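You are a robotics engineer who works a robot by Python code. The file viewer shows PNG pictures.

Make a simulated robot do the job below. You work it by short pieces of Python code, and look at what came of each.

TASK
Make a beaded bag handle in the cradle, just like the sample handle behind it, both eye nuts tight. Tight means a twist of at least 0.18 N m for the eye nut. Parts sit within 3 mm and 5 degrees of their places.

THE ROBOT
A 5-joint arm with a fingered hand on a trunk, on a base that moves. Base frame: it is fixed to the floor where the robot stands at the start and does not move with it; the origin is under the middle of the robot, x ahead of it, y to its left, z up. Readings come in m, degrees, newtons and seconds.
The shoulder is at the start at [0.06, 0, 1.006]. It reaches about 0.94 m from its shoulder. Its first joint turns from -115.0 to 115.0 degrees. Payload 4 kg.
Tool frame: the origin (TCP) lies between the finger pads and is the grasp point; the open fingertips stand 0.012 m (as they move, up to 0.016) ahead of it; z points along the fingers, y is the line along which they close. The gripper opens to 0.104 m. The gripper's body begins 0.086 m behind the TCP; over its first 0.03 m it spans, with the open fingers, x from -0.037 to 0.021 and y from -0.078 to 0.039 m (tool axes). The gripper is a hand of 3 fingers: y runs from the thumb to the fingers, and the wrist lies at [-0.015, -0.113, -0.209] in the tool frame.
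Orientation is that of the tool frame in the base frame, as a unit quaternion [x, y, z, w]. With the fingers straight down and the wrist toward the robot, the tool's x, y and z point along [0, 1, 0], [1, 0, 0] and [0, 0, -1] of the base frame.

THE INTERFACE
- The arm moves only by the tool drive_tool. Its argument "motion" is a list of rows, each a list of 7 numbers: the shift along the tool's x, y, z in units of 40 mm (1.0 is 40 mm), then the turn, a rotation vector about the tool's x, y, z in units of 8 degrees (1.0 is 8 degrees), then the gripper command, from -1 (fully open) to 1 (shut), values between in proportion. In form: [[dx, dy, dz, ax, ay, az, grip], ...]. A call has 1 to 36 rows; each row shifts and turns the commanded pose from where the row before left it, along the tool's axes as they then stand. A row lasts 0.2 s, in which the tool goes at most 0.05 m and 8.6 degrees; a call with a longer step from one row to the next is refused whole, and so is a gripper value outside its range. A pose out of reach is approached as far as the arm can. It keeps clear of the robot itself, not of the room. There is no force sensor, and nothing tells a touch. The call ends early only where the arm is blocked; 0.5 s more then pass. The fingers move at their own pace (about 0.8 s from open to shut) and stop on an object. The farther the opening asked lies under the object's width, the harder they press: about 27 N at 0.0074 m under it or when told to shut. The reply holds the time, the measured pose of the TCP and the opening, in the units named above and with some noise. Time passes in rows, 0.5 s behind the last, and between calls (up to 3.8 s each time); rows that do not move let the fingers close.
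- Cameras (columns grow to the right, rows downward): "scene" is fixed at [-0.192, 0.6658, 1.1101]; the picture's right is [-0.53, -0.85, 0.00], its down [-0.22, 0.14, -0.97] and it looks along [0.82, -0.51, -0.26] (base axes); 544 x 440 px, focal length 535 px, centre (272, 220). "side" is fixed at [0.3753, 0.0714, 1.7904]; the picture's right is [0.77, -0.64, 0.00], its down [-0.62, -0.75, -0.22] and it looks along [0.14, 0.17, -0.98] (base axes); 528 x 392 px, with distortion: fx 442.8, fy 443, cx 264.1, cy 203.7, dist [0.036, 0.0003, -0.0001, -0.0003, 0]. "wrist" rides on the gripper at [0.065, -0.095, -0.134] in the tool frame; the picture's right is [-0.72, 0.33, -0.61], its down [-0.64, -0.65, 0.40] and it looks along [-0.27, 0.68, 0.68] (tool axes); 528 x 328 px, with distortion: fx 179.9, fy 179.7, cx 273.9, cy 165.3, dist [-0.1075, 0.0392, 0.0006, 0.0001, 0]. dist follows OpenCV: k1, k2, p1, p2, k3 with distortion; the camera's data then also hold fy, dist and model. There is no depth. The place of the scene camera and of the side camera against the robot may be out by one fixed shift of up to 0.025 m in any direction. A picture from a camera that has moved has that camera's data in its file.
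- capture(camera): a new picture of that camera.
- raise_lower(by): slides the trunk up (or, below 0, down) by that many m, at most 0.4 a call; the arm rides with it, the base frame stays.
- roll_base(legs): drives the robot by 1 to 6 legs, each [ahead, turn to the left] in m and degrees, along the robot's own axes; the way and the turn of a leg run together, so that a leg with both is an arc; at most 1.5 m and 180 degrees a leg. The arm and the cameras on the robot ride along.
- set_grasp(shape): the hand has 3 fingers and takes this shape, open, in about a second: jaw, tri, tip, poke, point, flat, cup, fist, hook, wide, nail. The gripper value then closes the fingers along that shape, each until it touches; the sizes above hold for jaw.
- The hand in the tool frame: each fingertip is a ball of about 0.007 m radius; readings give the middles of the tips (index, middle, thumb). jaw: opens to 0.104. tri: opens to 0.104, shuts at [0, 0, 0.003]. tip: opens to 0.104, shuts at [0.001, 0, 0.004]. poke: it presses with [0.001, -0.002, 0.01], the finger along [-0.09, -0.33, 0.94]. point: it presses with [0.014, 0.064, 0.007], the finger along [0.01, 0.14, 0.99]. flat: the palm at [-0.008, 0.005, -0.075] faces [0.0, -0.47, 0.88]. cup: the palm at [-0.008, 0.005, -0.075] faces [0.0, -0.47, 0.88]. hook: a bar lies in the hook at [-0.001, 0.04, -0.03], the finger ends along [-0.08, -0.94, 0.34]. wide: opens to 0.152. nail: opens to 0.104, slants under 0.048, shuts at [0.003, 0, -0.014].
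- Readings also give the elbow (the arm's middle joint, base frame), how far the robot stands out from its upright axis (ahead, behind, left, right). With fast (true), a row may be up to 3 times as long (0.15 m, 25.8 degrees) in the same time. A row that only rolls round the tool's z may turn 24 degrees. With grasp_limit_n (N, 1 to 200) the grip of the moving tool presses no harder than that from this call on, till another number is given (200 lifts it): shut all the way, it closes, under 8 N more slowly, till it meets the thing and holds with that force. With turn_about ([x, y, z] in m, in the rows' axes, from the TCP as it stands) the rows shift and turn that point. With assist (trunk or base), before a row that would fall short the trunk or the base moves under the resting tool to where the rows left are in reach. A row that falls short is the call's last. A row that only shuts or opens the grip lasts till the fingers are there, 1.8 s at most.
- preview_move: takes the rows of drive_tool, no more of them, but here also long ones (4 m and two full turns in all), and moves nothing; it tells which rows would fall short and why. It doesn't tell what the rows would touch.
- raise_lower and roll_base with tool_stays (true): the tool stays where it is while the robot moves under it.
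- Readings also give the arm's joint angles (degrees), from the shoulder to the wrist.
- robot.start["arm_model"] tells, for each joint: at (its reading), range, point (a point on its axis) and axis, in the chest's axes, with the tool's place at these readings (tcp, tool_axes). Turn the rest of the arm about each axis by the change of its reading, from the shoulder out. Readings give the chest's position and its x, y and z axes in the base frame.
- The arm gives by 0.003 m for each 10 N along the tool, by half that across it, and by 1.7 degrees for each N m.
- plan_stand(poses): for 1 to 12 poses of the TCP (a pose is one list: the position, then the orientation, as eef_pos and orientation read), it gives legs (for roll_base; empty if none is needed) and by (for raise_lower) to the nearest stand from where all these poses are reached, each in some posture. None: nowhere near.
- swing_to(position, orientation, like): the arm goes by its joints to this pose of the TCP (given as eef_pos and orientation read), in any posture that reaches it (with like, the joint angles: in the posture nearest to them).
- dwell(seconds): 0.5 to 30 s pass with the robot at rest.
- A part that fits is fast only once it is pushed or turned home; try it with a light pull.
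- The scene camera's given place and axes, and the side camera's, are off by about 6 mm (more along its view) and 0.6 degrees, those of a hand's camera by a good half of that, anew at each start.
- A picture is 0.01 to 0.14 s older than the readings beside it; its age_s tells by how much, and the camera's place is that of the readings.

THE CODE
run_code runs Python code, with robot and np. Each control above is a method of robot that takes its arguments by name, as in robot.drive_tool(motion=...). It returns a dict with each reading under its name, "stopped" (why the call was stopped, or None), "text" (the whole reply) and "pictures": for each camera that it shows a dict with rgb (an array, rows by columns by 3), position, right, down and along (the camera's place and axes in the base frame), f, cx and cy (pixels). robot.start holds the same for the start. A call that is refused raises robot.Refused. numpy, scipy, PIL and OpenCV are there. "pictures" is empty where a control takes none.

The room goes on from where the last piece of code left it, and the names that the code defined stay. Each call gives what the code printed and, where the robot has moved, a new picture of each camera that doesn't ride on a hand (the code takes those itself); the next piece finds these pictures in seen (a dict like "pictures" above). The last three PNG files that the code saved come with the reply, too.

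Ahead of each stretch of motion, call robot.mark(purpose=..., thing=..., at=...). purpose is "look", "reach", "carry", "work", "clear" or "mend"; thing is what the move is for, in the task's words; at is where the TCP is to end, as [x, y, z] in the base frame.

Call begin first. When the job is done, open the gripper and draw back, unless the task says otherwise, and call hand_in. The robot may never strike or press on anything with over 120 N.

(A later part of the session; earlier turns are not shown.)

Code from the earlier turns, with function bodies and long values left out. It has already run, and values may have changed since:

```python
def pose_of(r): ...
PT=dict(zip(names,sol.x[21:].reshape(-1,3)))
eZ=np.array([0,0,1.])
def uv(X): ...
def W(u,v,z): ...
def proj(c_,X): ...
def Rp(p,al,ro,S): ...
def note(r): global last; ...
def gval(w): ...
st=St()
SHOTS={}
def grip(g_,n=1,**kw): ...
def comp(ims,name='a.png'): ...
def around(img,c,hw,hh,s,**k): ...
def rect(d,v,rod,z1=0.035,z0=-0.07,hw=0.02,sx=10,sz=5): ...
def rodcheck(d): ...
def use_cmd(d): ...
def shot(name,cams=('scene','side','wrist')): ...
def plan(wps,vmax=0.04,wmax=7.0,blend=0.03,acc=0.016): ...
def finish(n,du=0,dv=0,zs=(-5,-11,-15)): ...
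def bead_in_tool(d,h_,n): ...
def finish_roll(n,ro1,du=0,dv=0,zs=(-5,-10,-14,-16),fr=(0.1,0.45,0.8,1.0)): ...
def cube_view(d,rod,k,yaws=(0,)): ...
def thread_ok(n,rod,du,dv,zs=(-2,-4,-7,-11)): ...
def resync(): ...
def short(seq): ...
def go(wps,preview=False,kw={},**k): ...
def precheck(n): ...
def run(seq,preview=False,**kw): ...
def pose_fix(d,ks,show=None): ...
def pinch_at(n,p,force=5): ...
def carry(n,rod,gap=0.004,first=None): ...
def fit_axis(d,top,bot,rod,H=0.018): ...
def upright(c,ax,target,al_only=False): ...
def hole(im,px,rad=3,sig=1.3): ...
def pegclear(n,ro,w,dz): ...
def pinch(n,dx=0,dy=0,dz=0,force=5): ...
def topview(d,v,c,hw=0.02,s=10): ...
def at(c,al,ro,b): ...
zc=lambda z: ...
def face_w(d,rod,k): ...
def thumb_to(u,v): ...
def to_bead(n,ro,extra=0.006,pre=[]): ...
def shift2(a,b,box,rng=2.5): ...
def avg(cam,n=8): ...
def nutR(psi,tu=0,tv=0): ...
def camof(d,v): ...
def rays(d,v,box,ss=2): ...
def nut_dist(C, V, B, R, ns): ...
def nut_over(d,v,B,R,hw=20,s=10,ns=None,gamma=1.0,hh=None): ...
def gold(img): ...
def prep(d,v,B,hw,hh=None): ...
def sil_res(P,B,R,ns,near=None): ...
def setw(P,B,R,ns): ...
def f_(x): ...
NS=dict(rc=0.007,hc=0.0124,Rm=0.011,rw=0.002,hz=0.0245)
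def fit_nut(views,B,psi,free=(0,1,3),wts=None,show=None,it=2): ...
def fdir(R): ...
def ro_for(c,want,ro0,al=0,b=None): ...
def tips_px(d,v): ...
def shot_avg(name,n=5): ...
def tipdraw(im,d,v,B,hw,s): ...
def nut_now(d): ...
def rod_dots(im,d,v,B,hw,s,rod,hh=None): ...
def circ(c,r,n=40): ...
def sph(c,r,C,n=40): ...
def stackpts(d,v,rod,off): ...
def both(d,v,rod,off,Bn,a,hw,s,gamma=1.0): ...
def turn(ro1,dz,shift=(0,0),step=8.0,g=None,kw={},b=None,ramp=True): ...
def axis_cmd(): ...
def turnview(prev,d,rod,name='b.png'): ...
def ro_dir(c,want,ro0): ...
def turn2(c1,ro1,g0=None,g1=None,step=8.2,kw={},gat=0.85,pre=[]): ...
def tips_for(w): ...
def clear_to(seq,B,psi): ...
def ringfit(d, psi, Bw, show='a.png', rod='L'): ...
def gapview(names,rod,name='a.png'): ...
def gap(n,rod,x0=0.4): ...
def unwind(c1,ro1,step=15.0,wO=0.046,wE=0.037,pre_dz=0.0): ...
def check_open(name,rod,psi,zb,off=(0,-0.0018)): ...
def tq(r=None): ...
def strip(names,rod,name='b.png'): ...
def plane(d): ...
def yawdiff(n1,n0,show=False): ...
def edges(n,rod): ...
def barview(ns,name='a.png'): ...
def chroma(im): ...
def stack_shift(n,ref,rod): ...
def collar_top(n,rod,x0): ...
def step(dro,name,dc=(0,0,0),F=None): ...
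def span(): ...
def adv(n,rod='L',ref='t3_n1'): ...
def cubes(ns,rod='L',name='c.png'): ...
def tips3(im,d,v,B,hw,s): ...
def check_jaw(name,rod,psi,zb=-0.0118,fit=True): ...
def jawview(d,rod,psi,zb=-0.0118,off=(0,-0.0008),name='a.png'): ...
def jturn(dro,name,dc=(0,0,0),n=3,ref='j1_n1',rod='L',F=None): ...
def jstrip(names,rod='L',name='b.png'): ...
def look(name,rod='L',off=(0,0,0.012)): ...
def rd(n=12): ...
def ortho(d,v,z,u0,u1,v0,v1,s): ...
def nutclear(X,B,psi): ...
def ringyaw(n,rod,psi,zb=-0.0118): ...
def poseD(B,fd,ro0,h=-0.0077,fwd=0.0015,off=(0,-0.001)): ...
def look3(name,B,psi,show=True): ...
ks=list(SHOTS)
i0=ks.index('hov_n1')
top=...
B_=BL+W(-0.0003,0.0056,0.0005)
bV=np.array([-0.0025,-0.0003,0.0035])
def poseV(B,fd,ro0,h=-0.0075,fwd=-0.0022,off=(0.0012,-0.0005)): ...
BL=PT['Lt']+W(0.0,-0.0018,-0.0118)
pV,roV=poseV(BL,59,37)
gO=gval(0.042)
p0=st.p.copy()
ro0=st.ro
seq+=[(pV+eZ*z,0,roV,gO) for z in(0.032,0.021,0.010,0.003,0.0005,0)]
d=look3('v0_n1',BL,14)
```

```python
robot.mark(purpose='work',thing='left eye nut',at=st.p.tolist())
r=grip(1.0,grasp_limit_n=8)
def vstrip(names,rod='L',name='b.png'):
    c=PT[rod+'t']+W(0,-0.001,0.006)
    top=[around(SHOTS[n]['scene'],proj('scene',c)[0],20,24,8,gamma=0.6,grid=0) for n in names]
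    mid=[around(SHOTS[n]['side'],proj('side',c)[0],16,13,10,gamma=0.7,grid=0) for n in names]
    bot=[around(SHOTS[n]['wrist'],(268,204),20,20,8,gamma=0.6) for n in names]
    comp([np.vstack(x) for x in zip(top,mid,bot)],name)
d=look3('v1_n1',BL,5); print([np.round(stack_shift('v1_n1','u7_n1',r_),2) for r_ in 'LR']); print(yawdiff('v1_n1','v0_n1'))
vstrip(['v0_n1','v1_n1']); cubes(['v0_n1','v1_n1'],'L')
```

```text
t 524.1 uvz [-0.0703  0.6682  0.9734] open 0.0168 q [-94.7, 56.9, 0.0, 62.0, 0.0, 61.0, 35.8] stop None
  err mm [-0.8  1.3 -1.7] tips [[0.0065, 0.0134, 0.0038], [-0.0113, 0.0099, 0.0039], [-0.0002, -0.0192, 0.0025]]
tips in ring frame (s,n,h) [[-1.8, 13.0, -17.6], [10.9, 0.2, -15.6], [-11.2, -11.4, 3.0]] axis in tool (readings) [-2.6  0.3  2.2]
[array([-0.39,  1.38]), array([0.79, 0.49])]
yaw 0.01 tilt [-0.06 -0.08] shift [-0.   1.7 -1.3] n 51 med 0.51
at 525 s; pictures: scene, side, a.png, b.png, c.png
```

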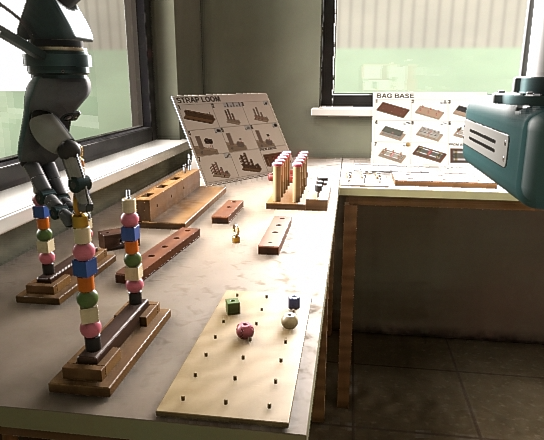

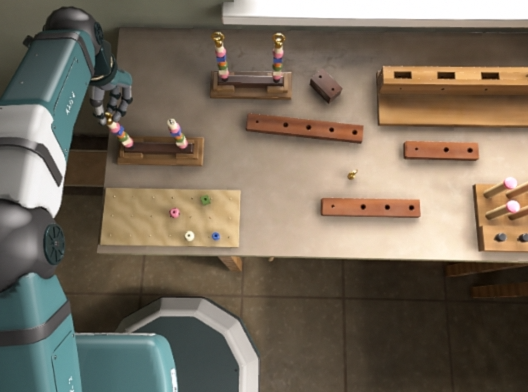

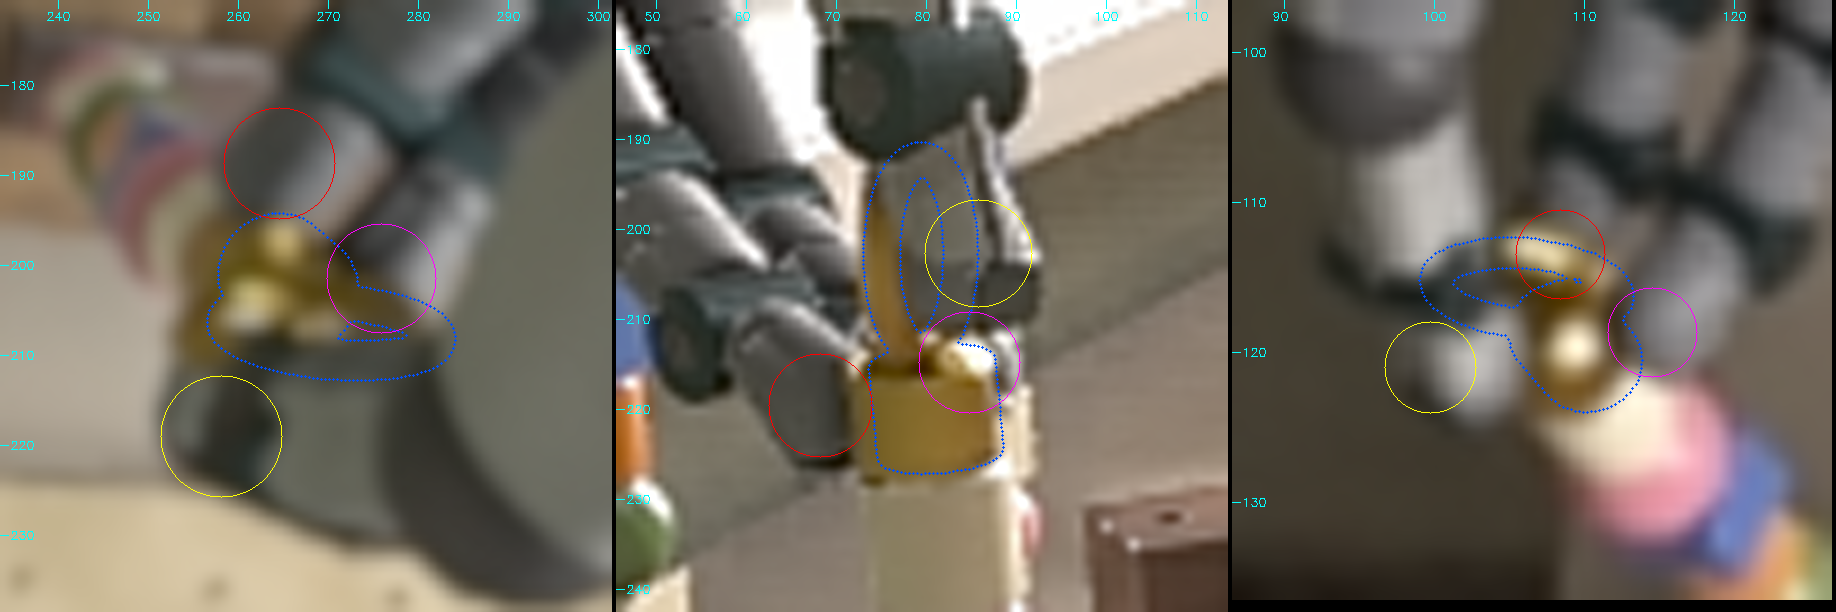

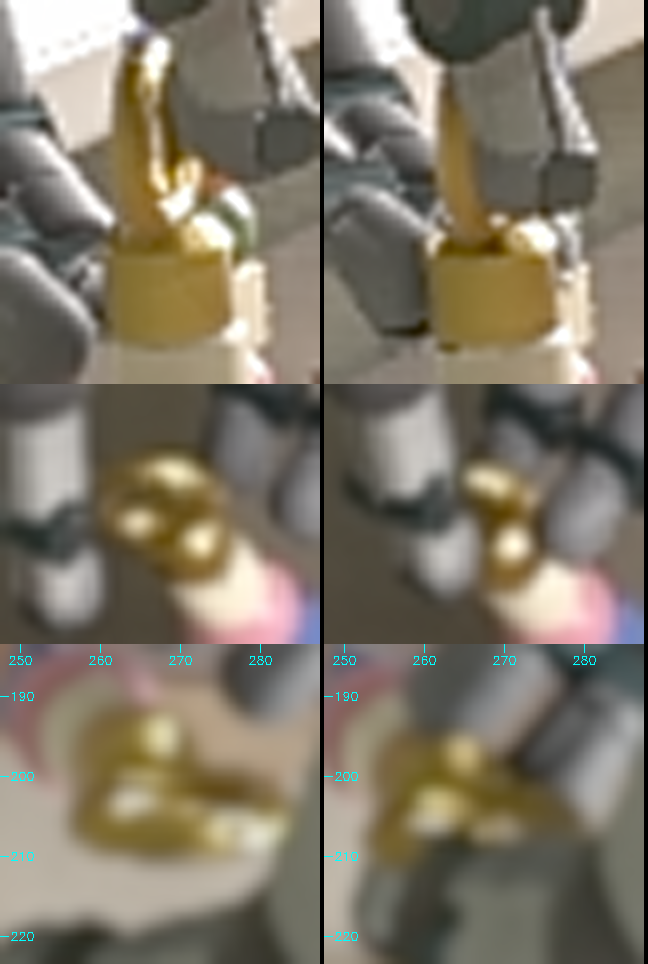

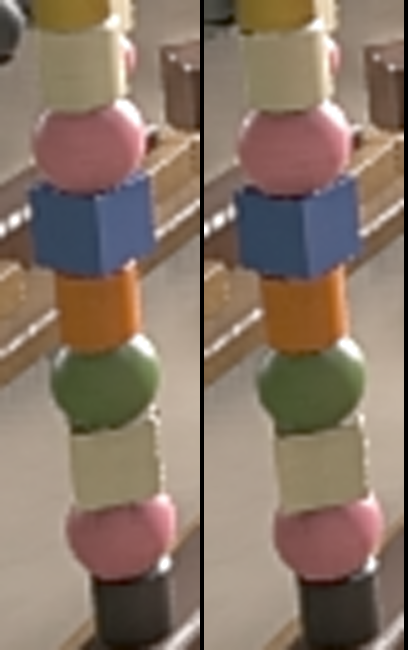

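```python
bV2=np.array([-0.001,0.0003,0.0022])
def vturn(dro,name,F=None,dc=(0,0,0),B=None,psi=0,rod='L',ref=None,stepd=5.5):
    c0=st.p+st.R@bV2; ro0=st.ro; n=max(2,int(np.ceil(abs(dro)/stepd))); w_=np.r_[0.6,np.ones(n-1),0.4]; f=np.cumsum(w_)/w_.sum()
    seq=[(at(c0+W(*dc)/1000*x,0,ro0+dro*x,bV2),0,ro0+dro*x,st.g) for x in f]
    s_=short(seq)
    if s_: raise RuntimeError(s_)
    r=run(seq,**({} if F is None else dict(grasp_limit_n=F))); tq()
    d=look3(name,BL if B is None else B,psi); print([np.round(stack_shift(name,'u7_n1',r_),2) for r_ in 'LR'])
    if ref: print(yawdiff(name,ref))
    return d
d=vturn(16,'v2_n1',F=15,dc=(1.0,0,0),psi=-2,ref='v1_n1'); vstrip(['v0_n1','v1_n1','v2_n1']); cubes(['v1_n1','v2_n1'],'L')
```

```text
t 526.2 uvz [-0.069   0.6695  0.9723] open 0.0131 q [-94.3, 54.6, 0.0, 66.5, 0.0, 58.2, 52.1] stop None
  err mm [-0.9  2.5 -2.8] deg [ 0.71 -0.03  0.11] rows 4 tips [[0.0061, 0.0097, 0.004], [-0.0111, 0.0078, 0.0013], [-0.0037, -0.0124, 0.0007]]
  yaw lag 0.11  q5 lag -0.07  span 22.1  tips x 6.1 -3.7  fingers dir 42.5
tips in ring frame (s,n,h) [[-1.0, 11.5, -16.7], [11.2, -0.6, -13.4], [-5.3, -6.4, -0.7]] axis in tool (readings) [-2.8 -1.1  1.9]
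[array([-0.25, -0.12]), array([ 1.22, -0.7 ])]
yaw -0.02 tilt [0.19 0.17] shift [ 0.2 -0.2 -2. ] n 38 med 0.66
at 526 s; pictures: scene, side, a.png, b.png, c.png
```

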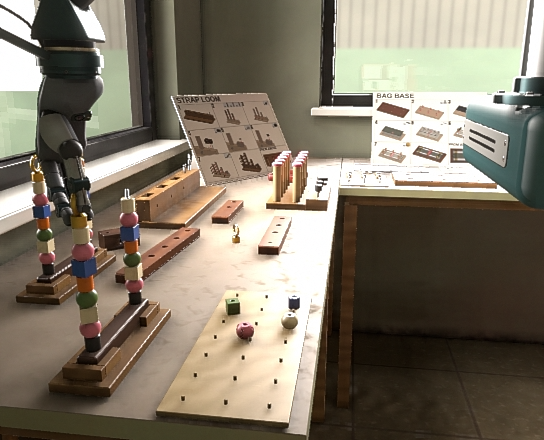

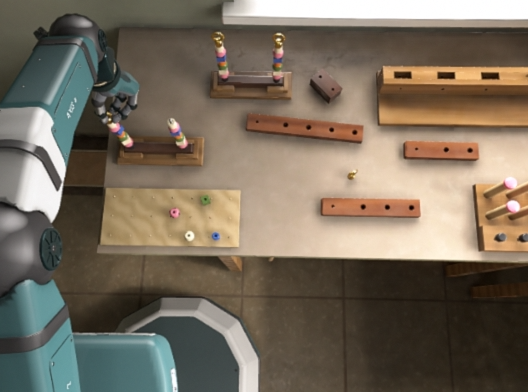

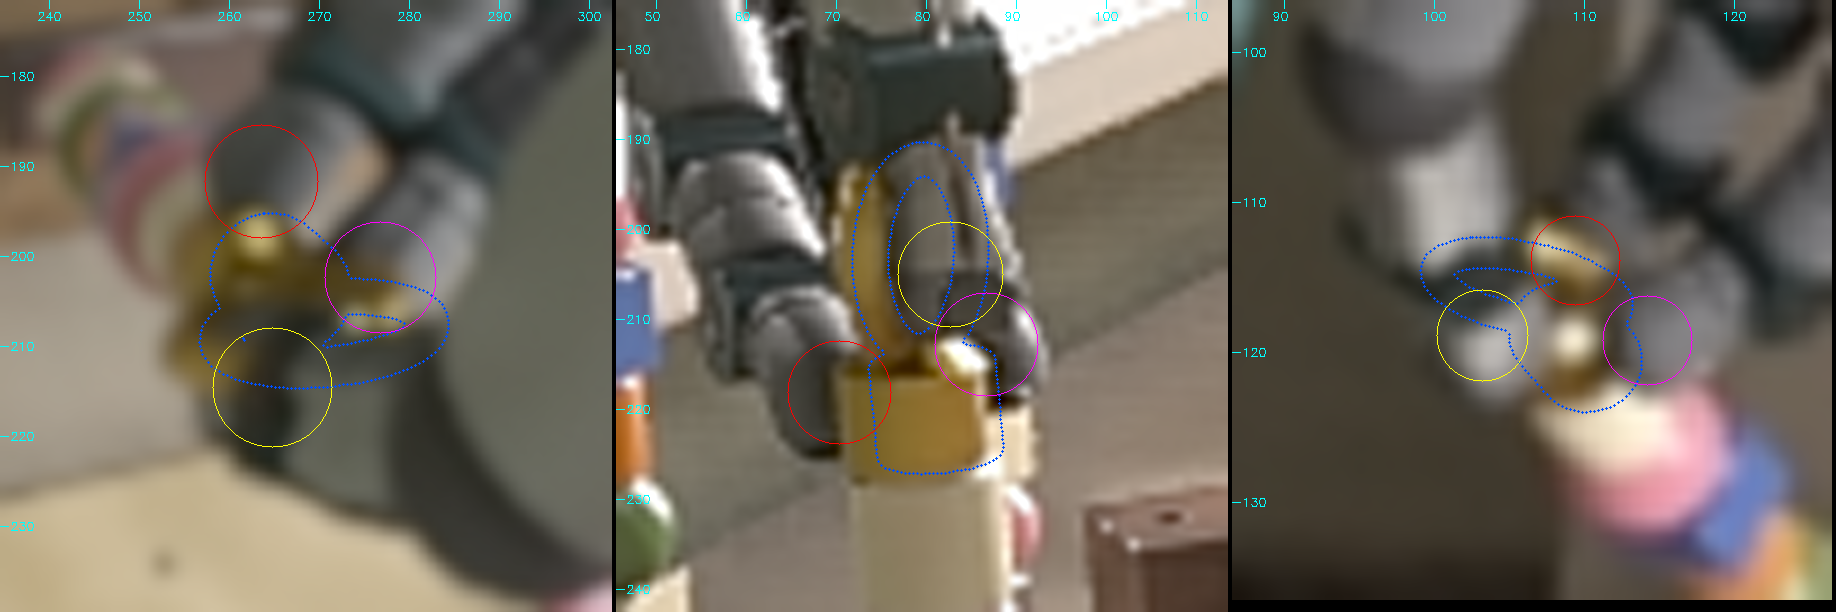

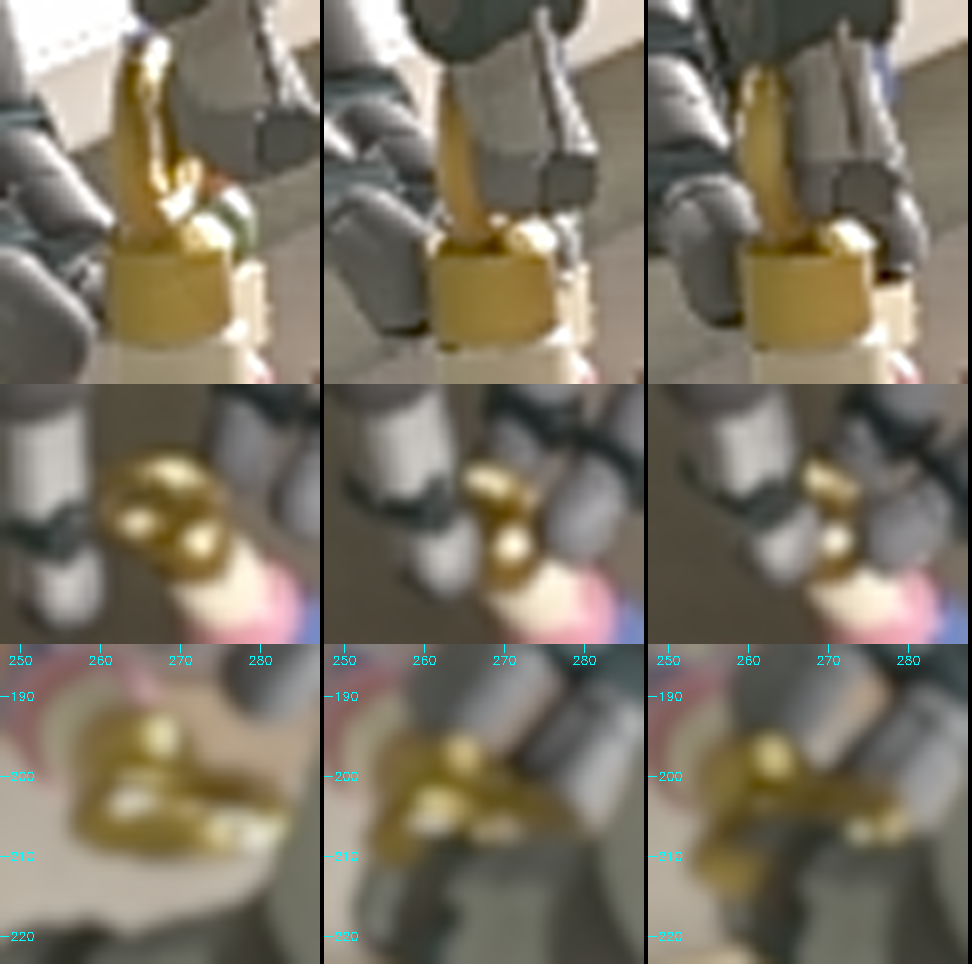

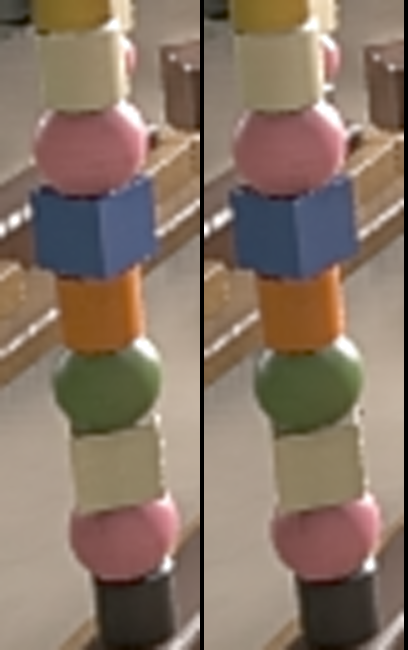

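```python
d=vturn(16,'v3_n1',F=22,dc=(1.0,-0.5,0),psi=0,ref='v2_n1'); vstrip(['v1_n1','v2_n1','v3_n1']); cubes(['v2_n1','v3_n1'],'L')
```

```text
t 527.6 uvz [-0.0666  0.6665  0.9733] open 0.006 q [-94.0, 52.6, 0.0, 70.3, 0.0, 56.9, 67.9] stop None
  err mm [ 0.1  0.2 -1.8] deg [ 0.3  -0.02  0.18] rows 4 tips [[0.0064, 0.005, 0.0036], [-0.0111, 0.0047, 0.0033], [-0.0013, -0.0103, 0.0025]]
  yaw lag 0.18  q5 lag 0.13  span 15.3  tips x 6.4 -1.3  fingers dir 26.2
tips in ring frame (s,n,h) [[0.8, 7.1, -12.5], [8.5, -8.6, -12.1], [-6.1, -4.9, -2.4]] axis in tool (readings) [ 0.4 -0.5  2.7]
[array([-1.04, -5.99]), array([ 7.09, -6.37])]
yaw 0.20 tilt [-0.28 -0.1 ] shift [-0.7 -2.6 -0.1] n 33 med 0.62
at 528 s; pictures: scene, side, a.png, b.png, c.png
```

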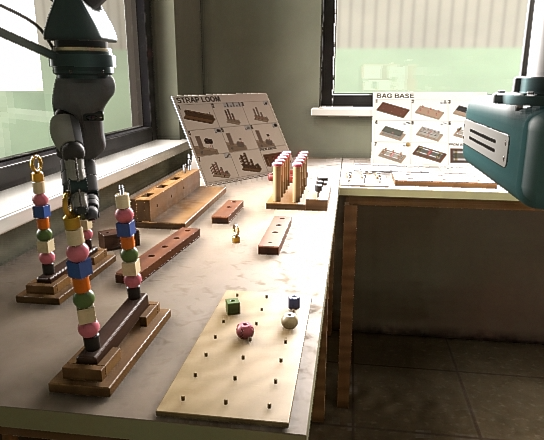

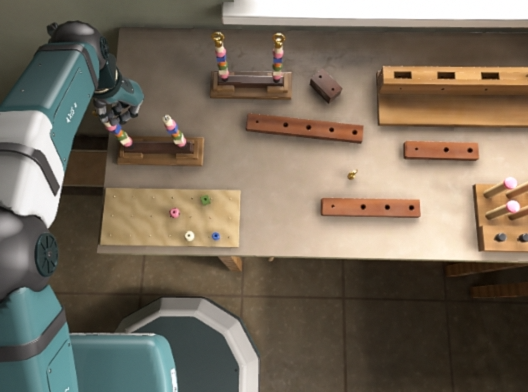

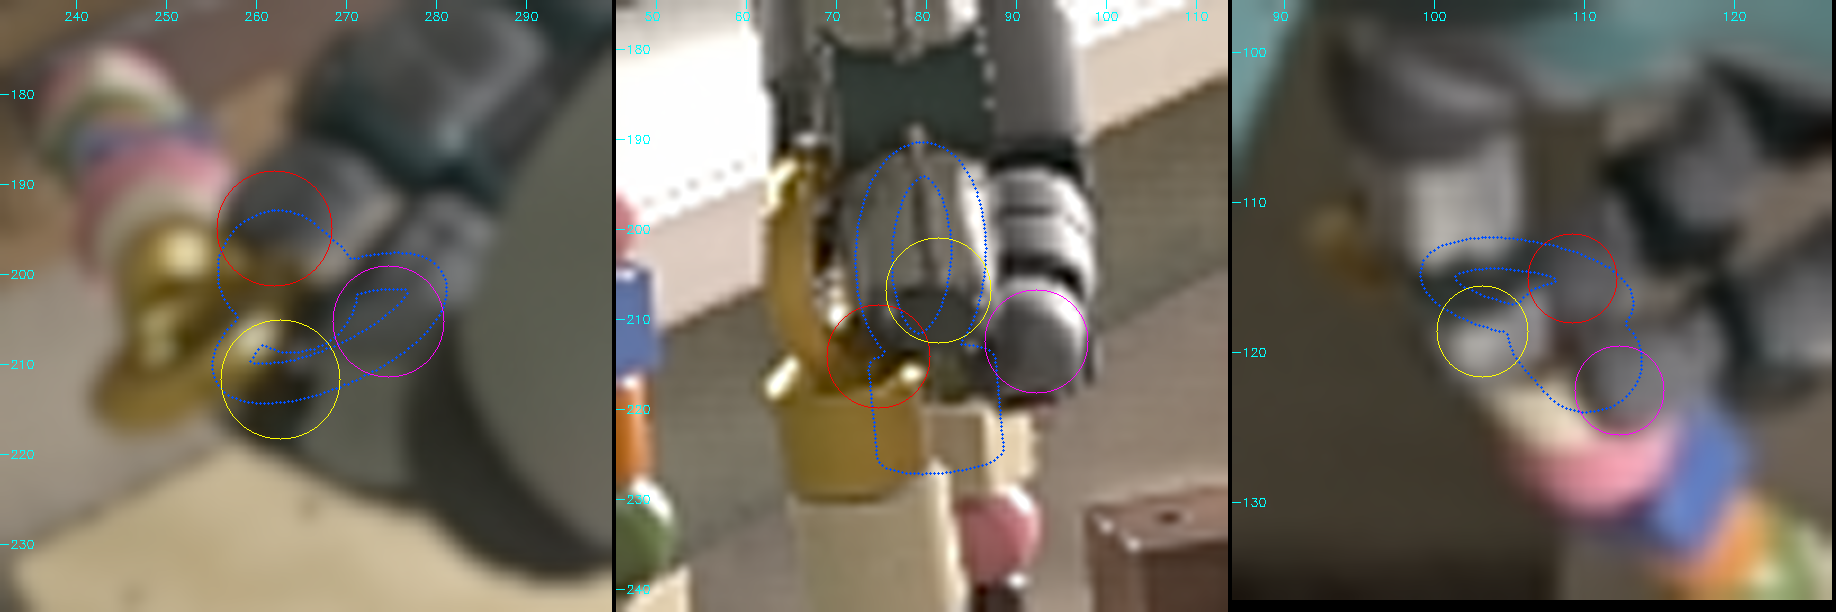

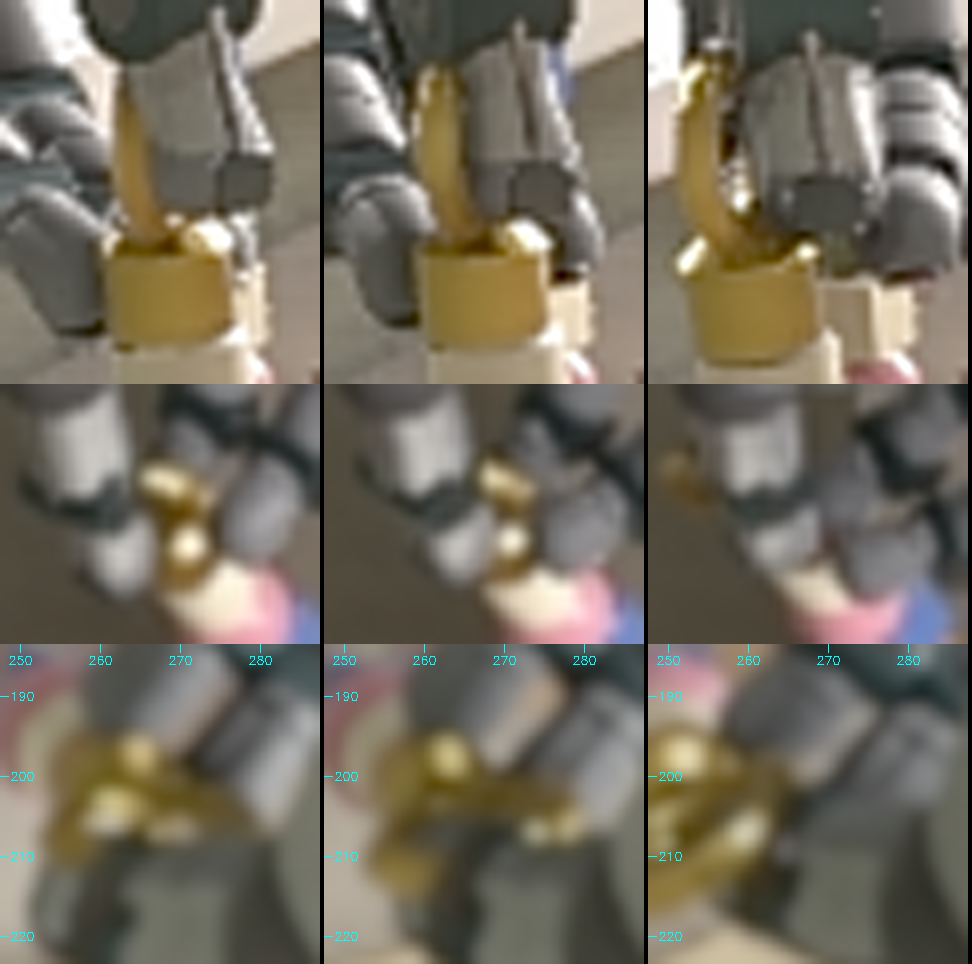

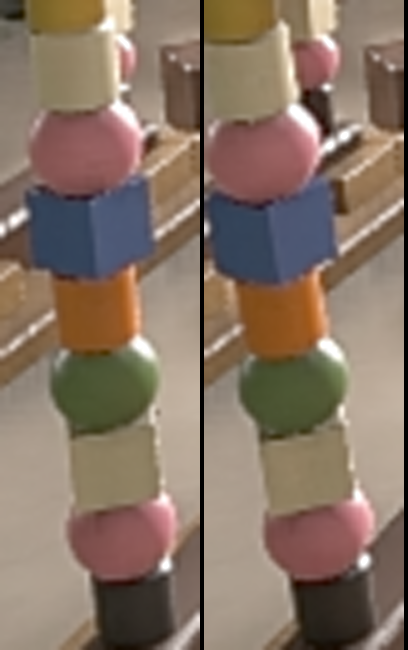

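```python
p0=st.p.copy(); gO=gval(0.044)
robot.mark(purpose='mend',thing='handle in the cradle',at=(p0+W(0.0115,-0.003,0.0005)).tolist())
seq=[(p0+W(0.0115,-0.003,0.0005)*x,0,st.ro,1.0) for x in(0.15,0.45,0.75,0.93,1.0)]
seq+=[(seq[-1][0],0,st.ro,gO)]
r=run(seq)
d=look3('v4_n1',BL,10); print([np.round(stack_shift('v4_n1','u7_n1',r_),2) for r_ in 'LR']); barview(['u7_n1','v3_n1','v4_n1'],'b.png'); cubes(['u7_n1','v4_n1'],'R')
```

```text
t 529.8 uvz [-0.0568  0.6648  0.9739] open 0.0437 q [-93.0, 52.0, 0.0, 71.4, 0.0, 56.5, 67.9] stop None
  err mm [-1.6  1.4 -1.7] deg [ 0.04 -0.04  0.28] rows 6 tips [[0.0057, 0.0287, 0.0032], [-0.0116, 0.0288, 0.0042], [-0.0002, -0.0299, 0.0029]]
tips in ring frame (s,n,h) [[30.3, 7.7, -25.9], [34.3, -9.1, -26.7], [-13.2, -10.2, 9.6]] axis in tool (readings) [ 6.2 -6.7  8.1]
[array([0.06, 1.81]), array([-0.12,  1.19])]
at 530 s; pictures: scene, side, a.png, b.png, c.png
```

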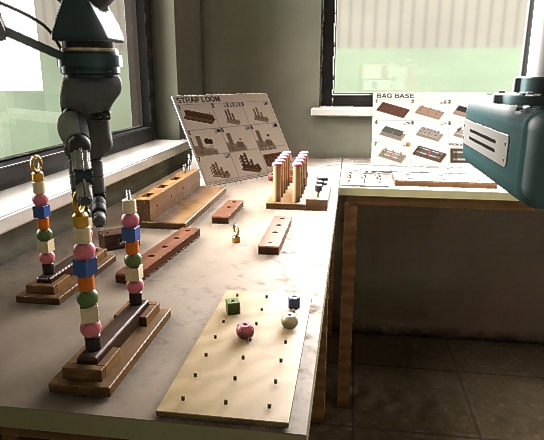

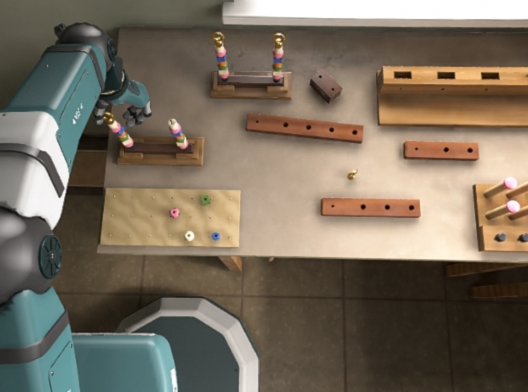

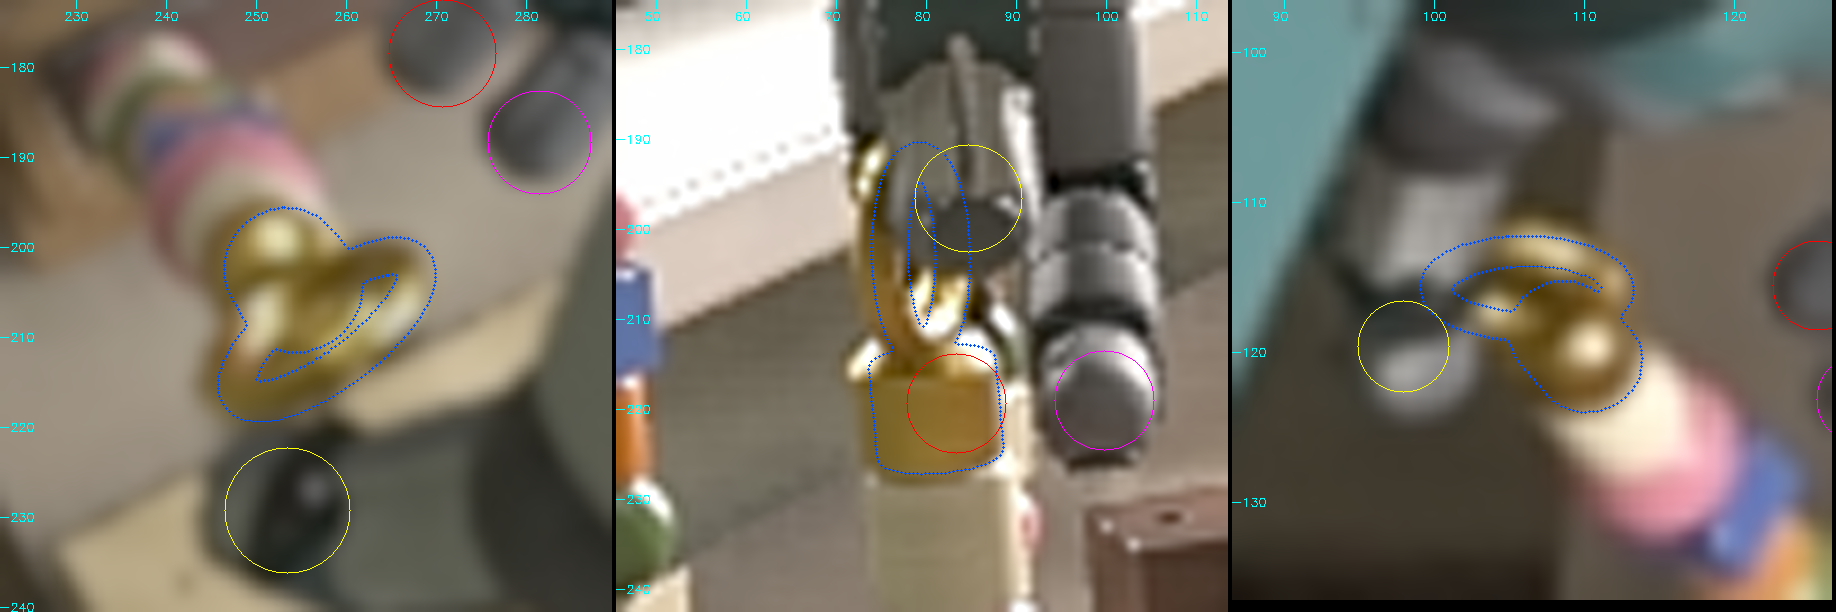

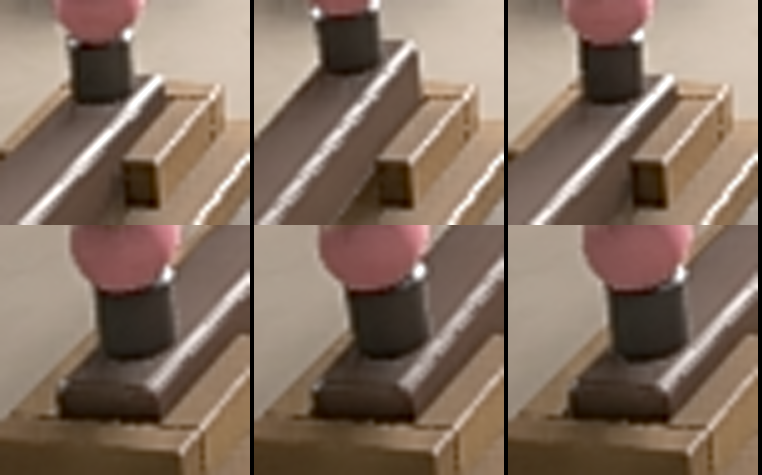

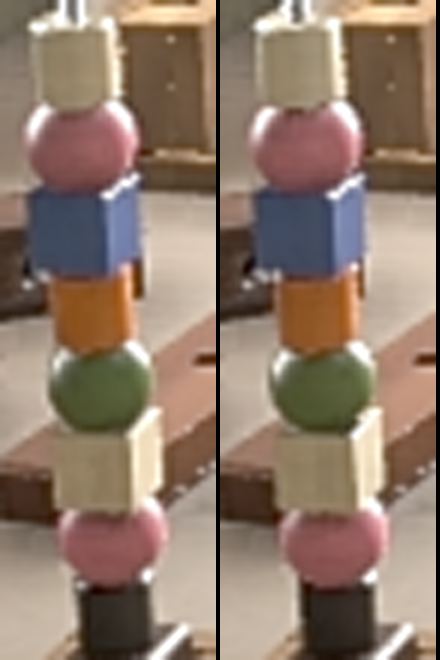

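```python
bC=np.array([-0.001,0.009,0.0041])
def poseC(B,fd,ro0,off=(0.001,-0.0013,0.0017)):
    c=B+eZ*NS['hz']+W(*off); ro=ro_for(c,fd,ro0,0,bC); return at(c,0,ro,bC),ro
BL=PT['Lt']+W(-0.0005,-0.0019,-0.0118)
pC,roC=poseC(BL,67,30); RC=Rp(pC,0,roC,st.S); gO=gval(0.046); pCH=pC+eZ*0.022-RC[:,2]*0.012
wps=[(st.p+W(0.003,-0.001,0.026),0,st.ro-3,gO,0.012),(pCH,0,roC,gO)]
seq=plan(wps,vmax=0.04,wmax=7.8,acc=0.016)
T_=np.array(last['fingertips'])
for p_,al,ro,g_ in seq:
    R_=Rp(p_,al,ro,st.S); print(round(ro,1),np.round(uv(p_-BL)*1000,1),[round(nutclear(p_+R_@t,BL,7),1) for t in T_])
print(short(seq))
for y in np.linspace(0.03,0.059,5): print([round(nutclear(pCH+RC@np.array([x,y,0.004]),BL,7),1) for x in(0.006,0,-0.011)])
for x in np.linspace(0,1,6): print('descent',[round(nutclear(pCH+(pC-pCH)*x+RC@t,BL,7),1) for t in(np.array([0.0005,0.030,0.004]),np.array([0,-0.03,0.003]))])
```

```text
67.0 [15.  -2.9 29.5] [np.float64(16.9), np.float64(22.2), np.float64(8.8)]
63.3 [16.2 -3.3 46.9] [np.float64(14.4), np.float64(20.2), np.float64(22.8)]
55.7 [12.9 -2.3 51.3] [np.float64(12.1), np.float64(16.8), np.float64(27.7)]
48.2 [ 9.6 -1.3 55.5] [np.float64(11.5), np.float64(14.3), np.float64(32.3)]
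40.6 [ 6.3 -0.3 59.7] [np.float64(12.5), np.float64(13.0), np.float64(36.6)]
34.0 [ 3.5  0.6 63.4] [np.float64(14.4), np.float64(13.2), np.float64(40.3)]
30.4 [ 1.9  1.1 65.4] [np.float64(15.7), np.float64(13.9), np.float64(42.2)]
28.8 [ 1.2  1.3 66.3] [np.float64(16.2), np.float64(14.2), np.float64(43.0)]
28.5 [ 1.1  1.4 66.5] [np.float64(16.4), np.float64(14.3), np.float64(43.2)]
None
[np.float64(16.3), np.float64(14.8), np.float64(14.8)]
[np.float64(20.1), np.float64(18.3), np.float64(17.8)]
[np.float64(24.6), np.float64(22.7), np.float64(21.9)]
[np.float64(29.5), np.float64(27.7), np.float64(26.7)]
[np.float64(34.7), np.float64(33.0), np.float64(32.0)]
descent [np.float64(14.9), np.float64(43.2)]
descent [np.float64(11.2), np.float64(38.4)]
descent [np.float64(8.8), np.float64(33.9)]
descent [np.float64(7.5), np.float64(30.0)]
descent [np.float64(5.9), np.float64(26.8)]
descent [np.float64(2.1), np.float64(24.4)]
at 530 s; pictures: scene, side
```

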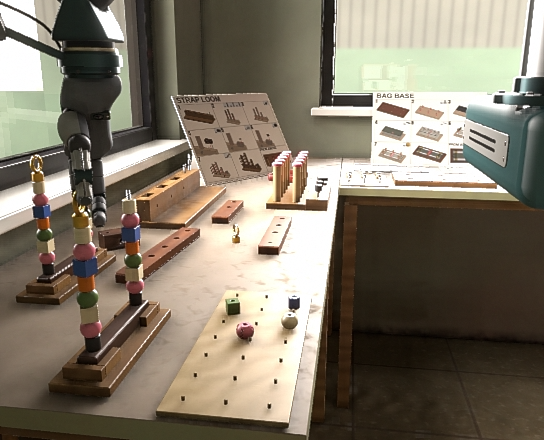

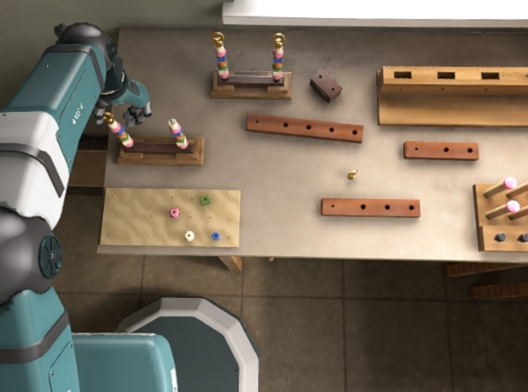

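```python
robot.mark(purpose='reach',thing='left eye nut',at=pC.tolist())
r=go(wps,vmax=0.04,wmax=7.8,acc=0.016,kw=dict(grasp_limit_n=27))
r=robot.set_grasp(shape='tip'); note(r); st.g=-1.0
pC3=pC+eZ*0.003
r=run([(pCH+(pC3-pCH)*x,0,roC,gval(0.040)) for x in (0.12,0.42,0.72,0.92,1.0,1.0)])
d=look3('c0_n1',BL,7)
Bf,a=fit_nut([(d,'wrist',24)],BL+W(0.001,-0.002,0.001),7); print('ring centre in tool (wrist camera)',np.round(st.R.T@(Bf+eZ*NS['hz']-st.p)*1000,1),'readings',np.round(st.R.T@(BL+eZ*NS['hz']-pose_of(last)[0])*1000,1))
```

```text
t 531.9 uvz [-0.0695  0.6692  1.021 ] open 0.0455 q [-94.9, 54.2, 0.0, 59.1, 0.0, 66.5, 28.6] stop None
  err mm [-1.4  1.9 -0.9] deg [ 0.23 -0.04 -0.06] rows 9 tips [[0.0063, 0.0302, 0.0046], [-0.0116, 0.0304, 0.0041], [0.0001, -0.0308, 0.0031]]
t 532.8 uvz [-0.0697  0.6693  1.021 ] open 0.0903 q [-94.9, 54.2, 0.0, 59.1, 0.0, 66.5, 28.7] stop None
t 534.8 uvz [-0.0714  0.6617  0.9928] open 0.0388 q [-95.2, 54.9, 0.0, 62.6, 0.0, 62.3, 28.5] stop None
  err mm [-0.5  1.1 -0.5] deg [0.18 0.07 0.03] rows 6 tips [[-0.0007, 0.0269, 0.0042], [-0.0091, -0.0039, -0.0484], [0.0009, -0.0271, 0.0032]]
tips in ring frame (s,n,h) [[7.3, 12.2, -6.7], [18.1, 14.1, 53.9], [-15.4, -23.8, 26.6]] axis in tool (readings) [-0.5 16.7 14.2]
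nut [-0.0669  0.6642  0.9564] yaw,tilt [6.8 0.  0. ] mse 0.248
ring centre in tool (wrist camera) [-2.3 11.3  7. ] readings [-0.5 11.5  7.4]
at 535 s; pictures: scene, side, a.png
```

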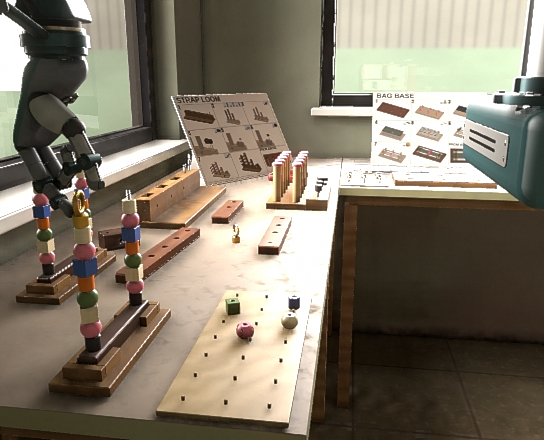

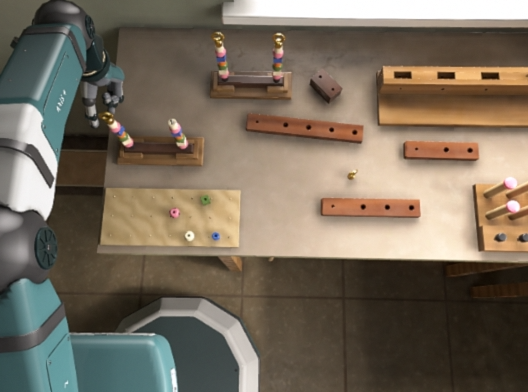

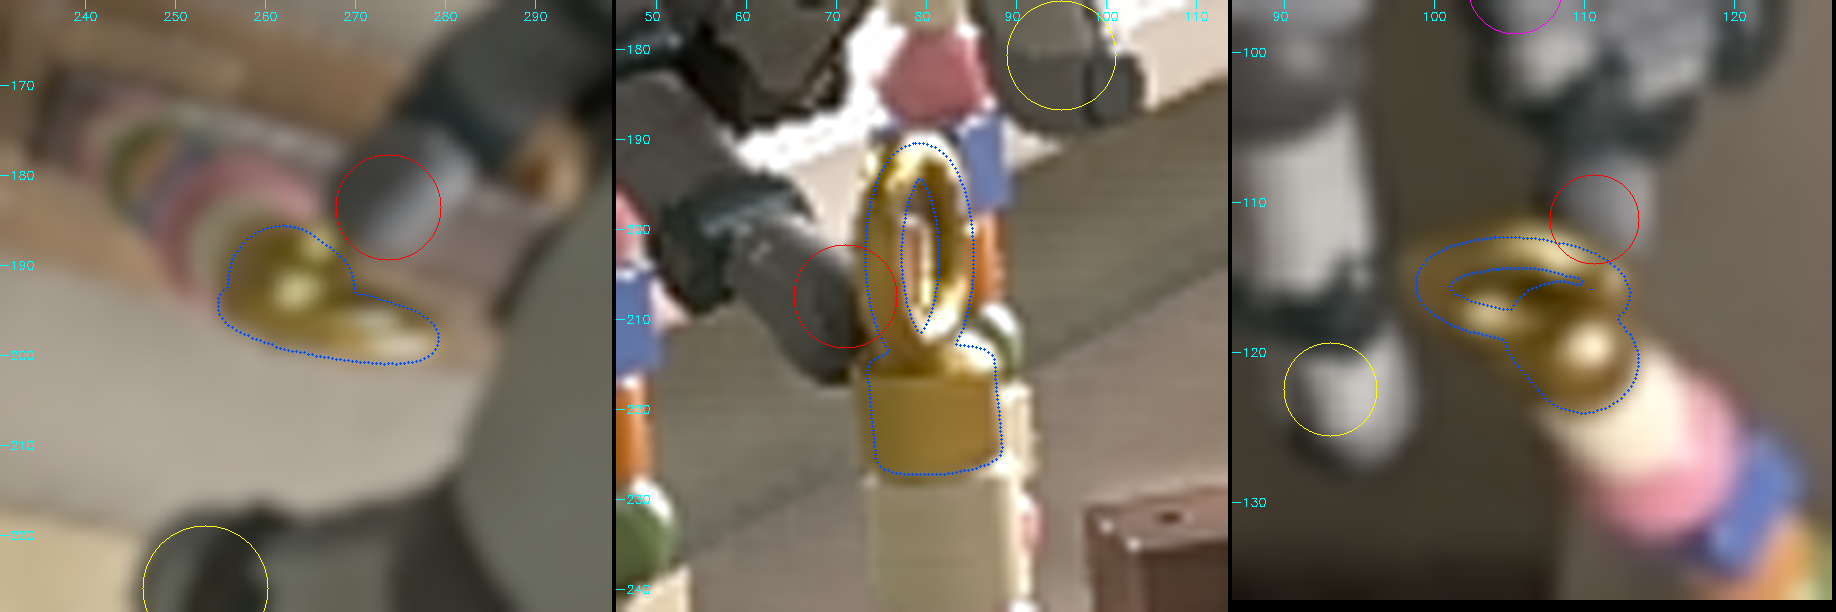

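```python
p0=st.p.copy(); robot.mark(purpose='work',thing='left eye nut',at=(p0-eZ*0.0035).tolist())
seq=[(p0+W(0.0003,0,-z),0,st.ro,g_) for z,g_ in[(0.0015,gval(0.034)),(0.003,gval(0.022)),(0.0035,gval(0.010)),(0.0035,1.0)]]
r=run(seq,grasp_limit_n=10); tq()
d=look3('c1_n1',BL,7); print([np.round(stack_shift('c1_n1','u7_n1',r_),2) for r_ in 'LR']); print(yawdiff('c1_n1','c0_n1'))
def vstrip(names,rod='L',name='b.png',wc=(264,198)):
    c=PT[rod+'t']+W(0,-0.001,0.008)
    top=[around(SHOTS[n]['scene'],proj('scene',c)[0],20,24,8,gamma=0.6,grid=0) for n in names]
    mid=[around(SHOTS[n]['side'],proj('side',c)[0],16,13,10,gamma=0.7,grid=0) for n in names]
    bot=[around(SHOTS[n]['wrist'],wc,20,20,8,gamma=0.6) for n in names]
    comp([np.vstack(x) for x in zip(top,mid,bot)],name)
vstrip(['c0_n1','c1_n1'])
```

```text
t 536.5 uvz [-0.0728  0.662   0.9886] open 0.0152 q [-95.2, 55.0, 0.0, 62.9, 0.0, 61.7, 28.5] stop None
  err mm [-2.2  1.4 -1.2] deg [ 0.29  0.05 -0.06] rows 4 tips [[0.0007, 0.0075, 0.0016], [-0.0092, -0.0039, -0.056], [0.0001, -0.0125, 0.0025]]
  yaw lag -0.06  q5 lag -0.01  span 20.0  tips x 0.7 0.1  fingers dir 67.0
tips in ring frame (s,n,h) [[-2.2, 1.3, 2.9], [19.2, 18.5, 55.7], [-9.9, -13.3, 14.2]] axis in tool (readings) [-1.8 14.3 10.7]
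[array([-0.25,  3.91]), array([-0.02,  2.83])]
yaw 0.03 tilt [0.1  0.06] shift [ 0.3 -0.5  0.7] n 49 med 0.30
at 536 s; pictures: scene, side, a.png, b.png
```

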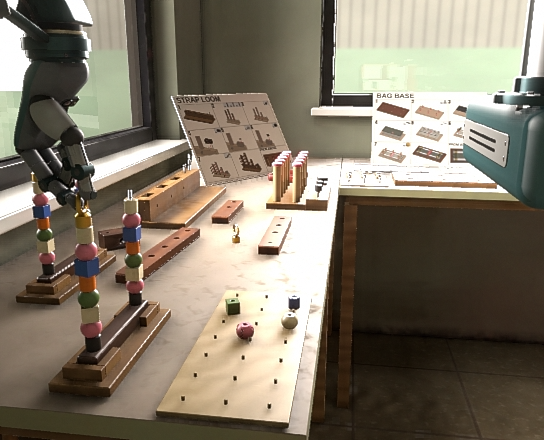

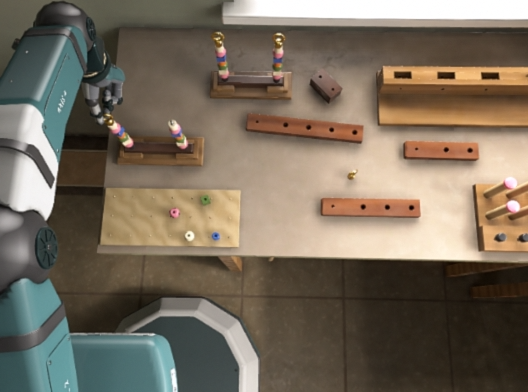

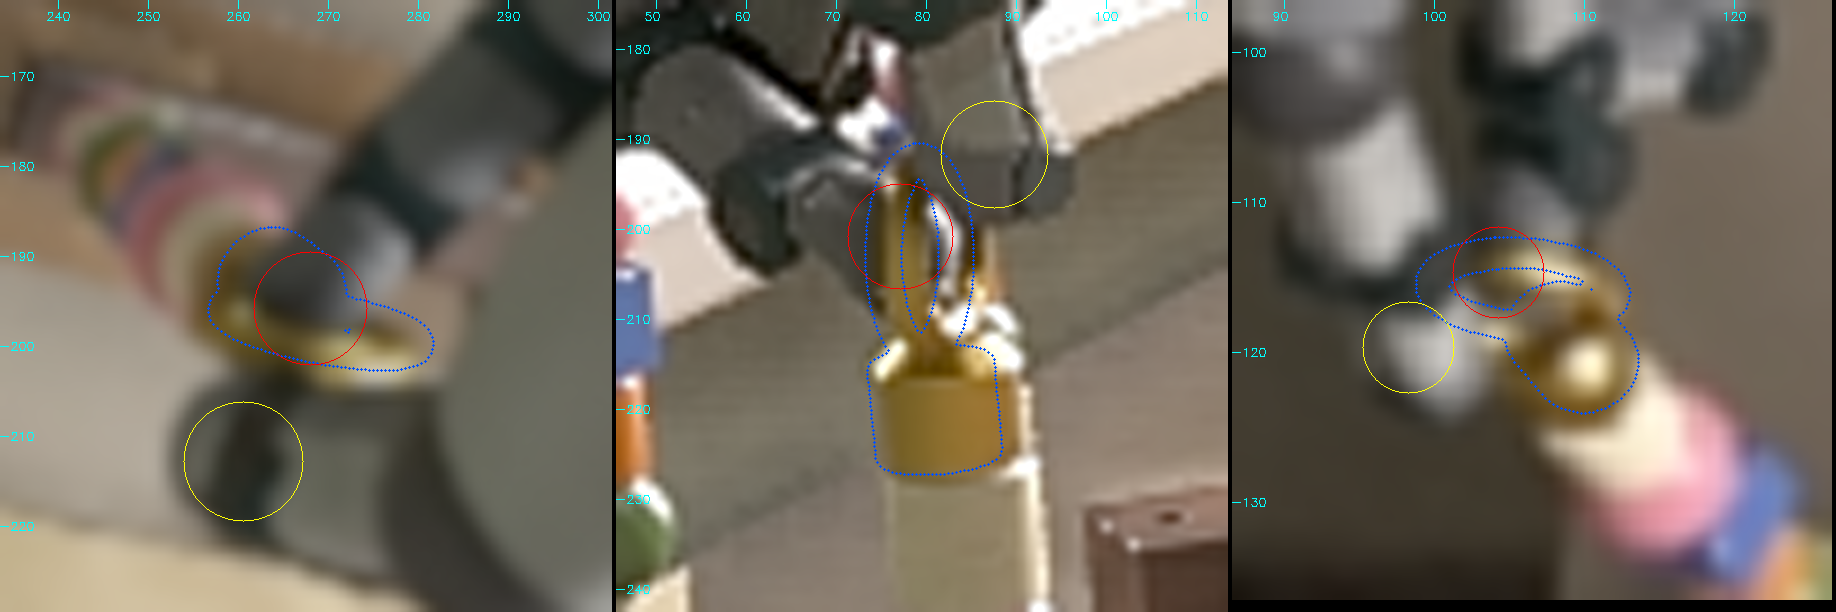

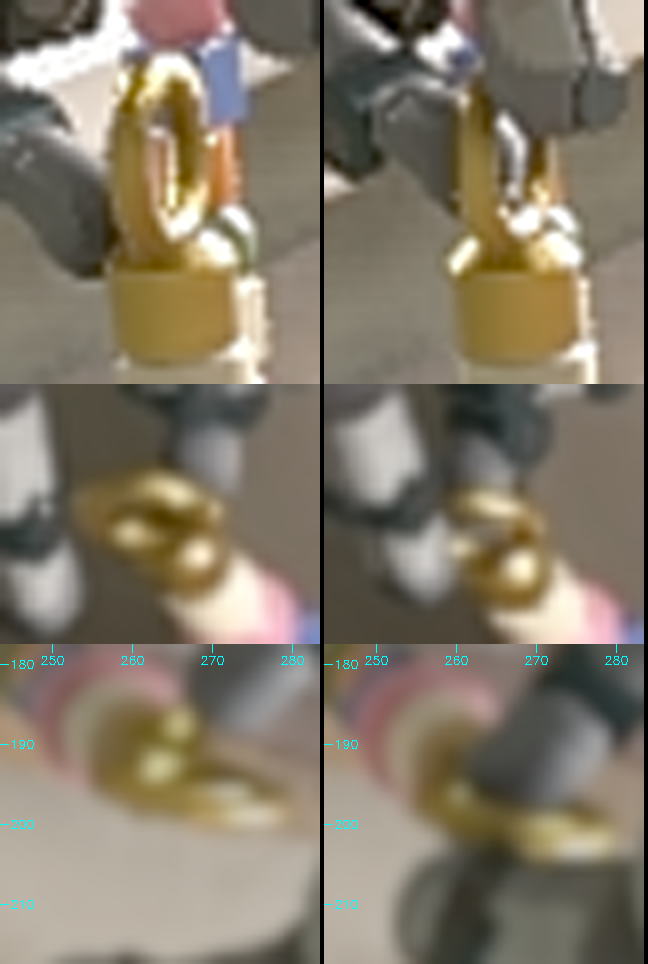

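```python
bV2=np.array([-0.002,0.007,0.005])
d=vturn(24,'c2_n1',F=12,dc=(0.5,1.5,0),psi=0,ref='c1_n1',stepd=6); vstrip(['c0_n1','c1_n1','c2_n1']); cubes(['c1_n1','c2_n1'],'L')
```

```text
t 538.0 uvz [-0.0723  0.6655  0.9883] open 0.0136 q [-94.5, 52.9, 0.0, 67.1, 0.0, 59.8, 52.4] stop None
  err mm [-1.8  2.  -1.5] deg [0.21 0.   0.27] rows 5 tips [[0.0025, 0.0065, 0.0009], [-0.0088, -0.0015, -0.0594], [-0.0023, -0.0101, 0.0006]]
  yaw lag 0.27  q5 lag 0.09  span 16.6  tips x 2.5 -2.3  fingers dir 42.3
tips in ring frame (s,n,h) [[-1.4, 4.5, 3.7], [28.3, 16.3, 56.7], [-7.8, -7.8, 14.0]] axis in tool (readings) [-1.8 12.2 11.9]
[array([0.17, 1.91]), array([0.19, 1.29])]
yaw 0.41 tilt [-1.02  0.16] shift [ -0.4  -0.2 -12.2] n 24 med 1.16
at 538 s; pictures: scene, side, a.png, b.png, c.png
```

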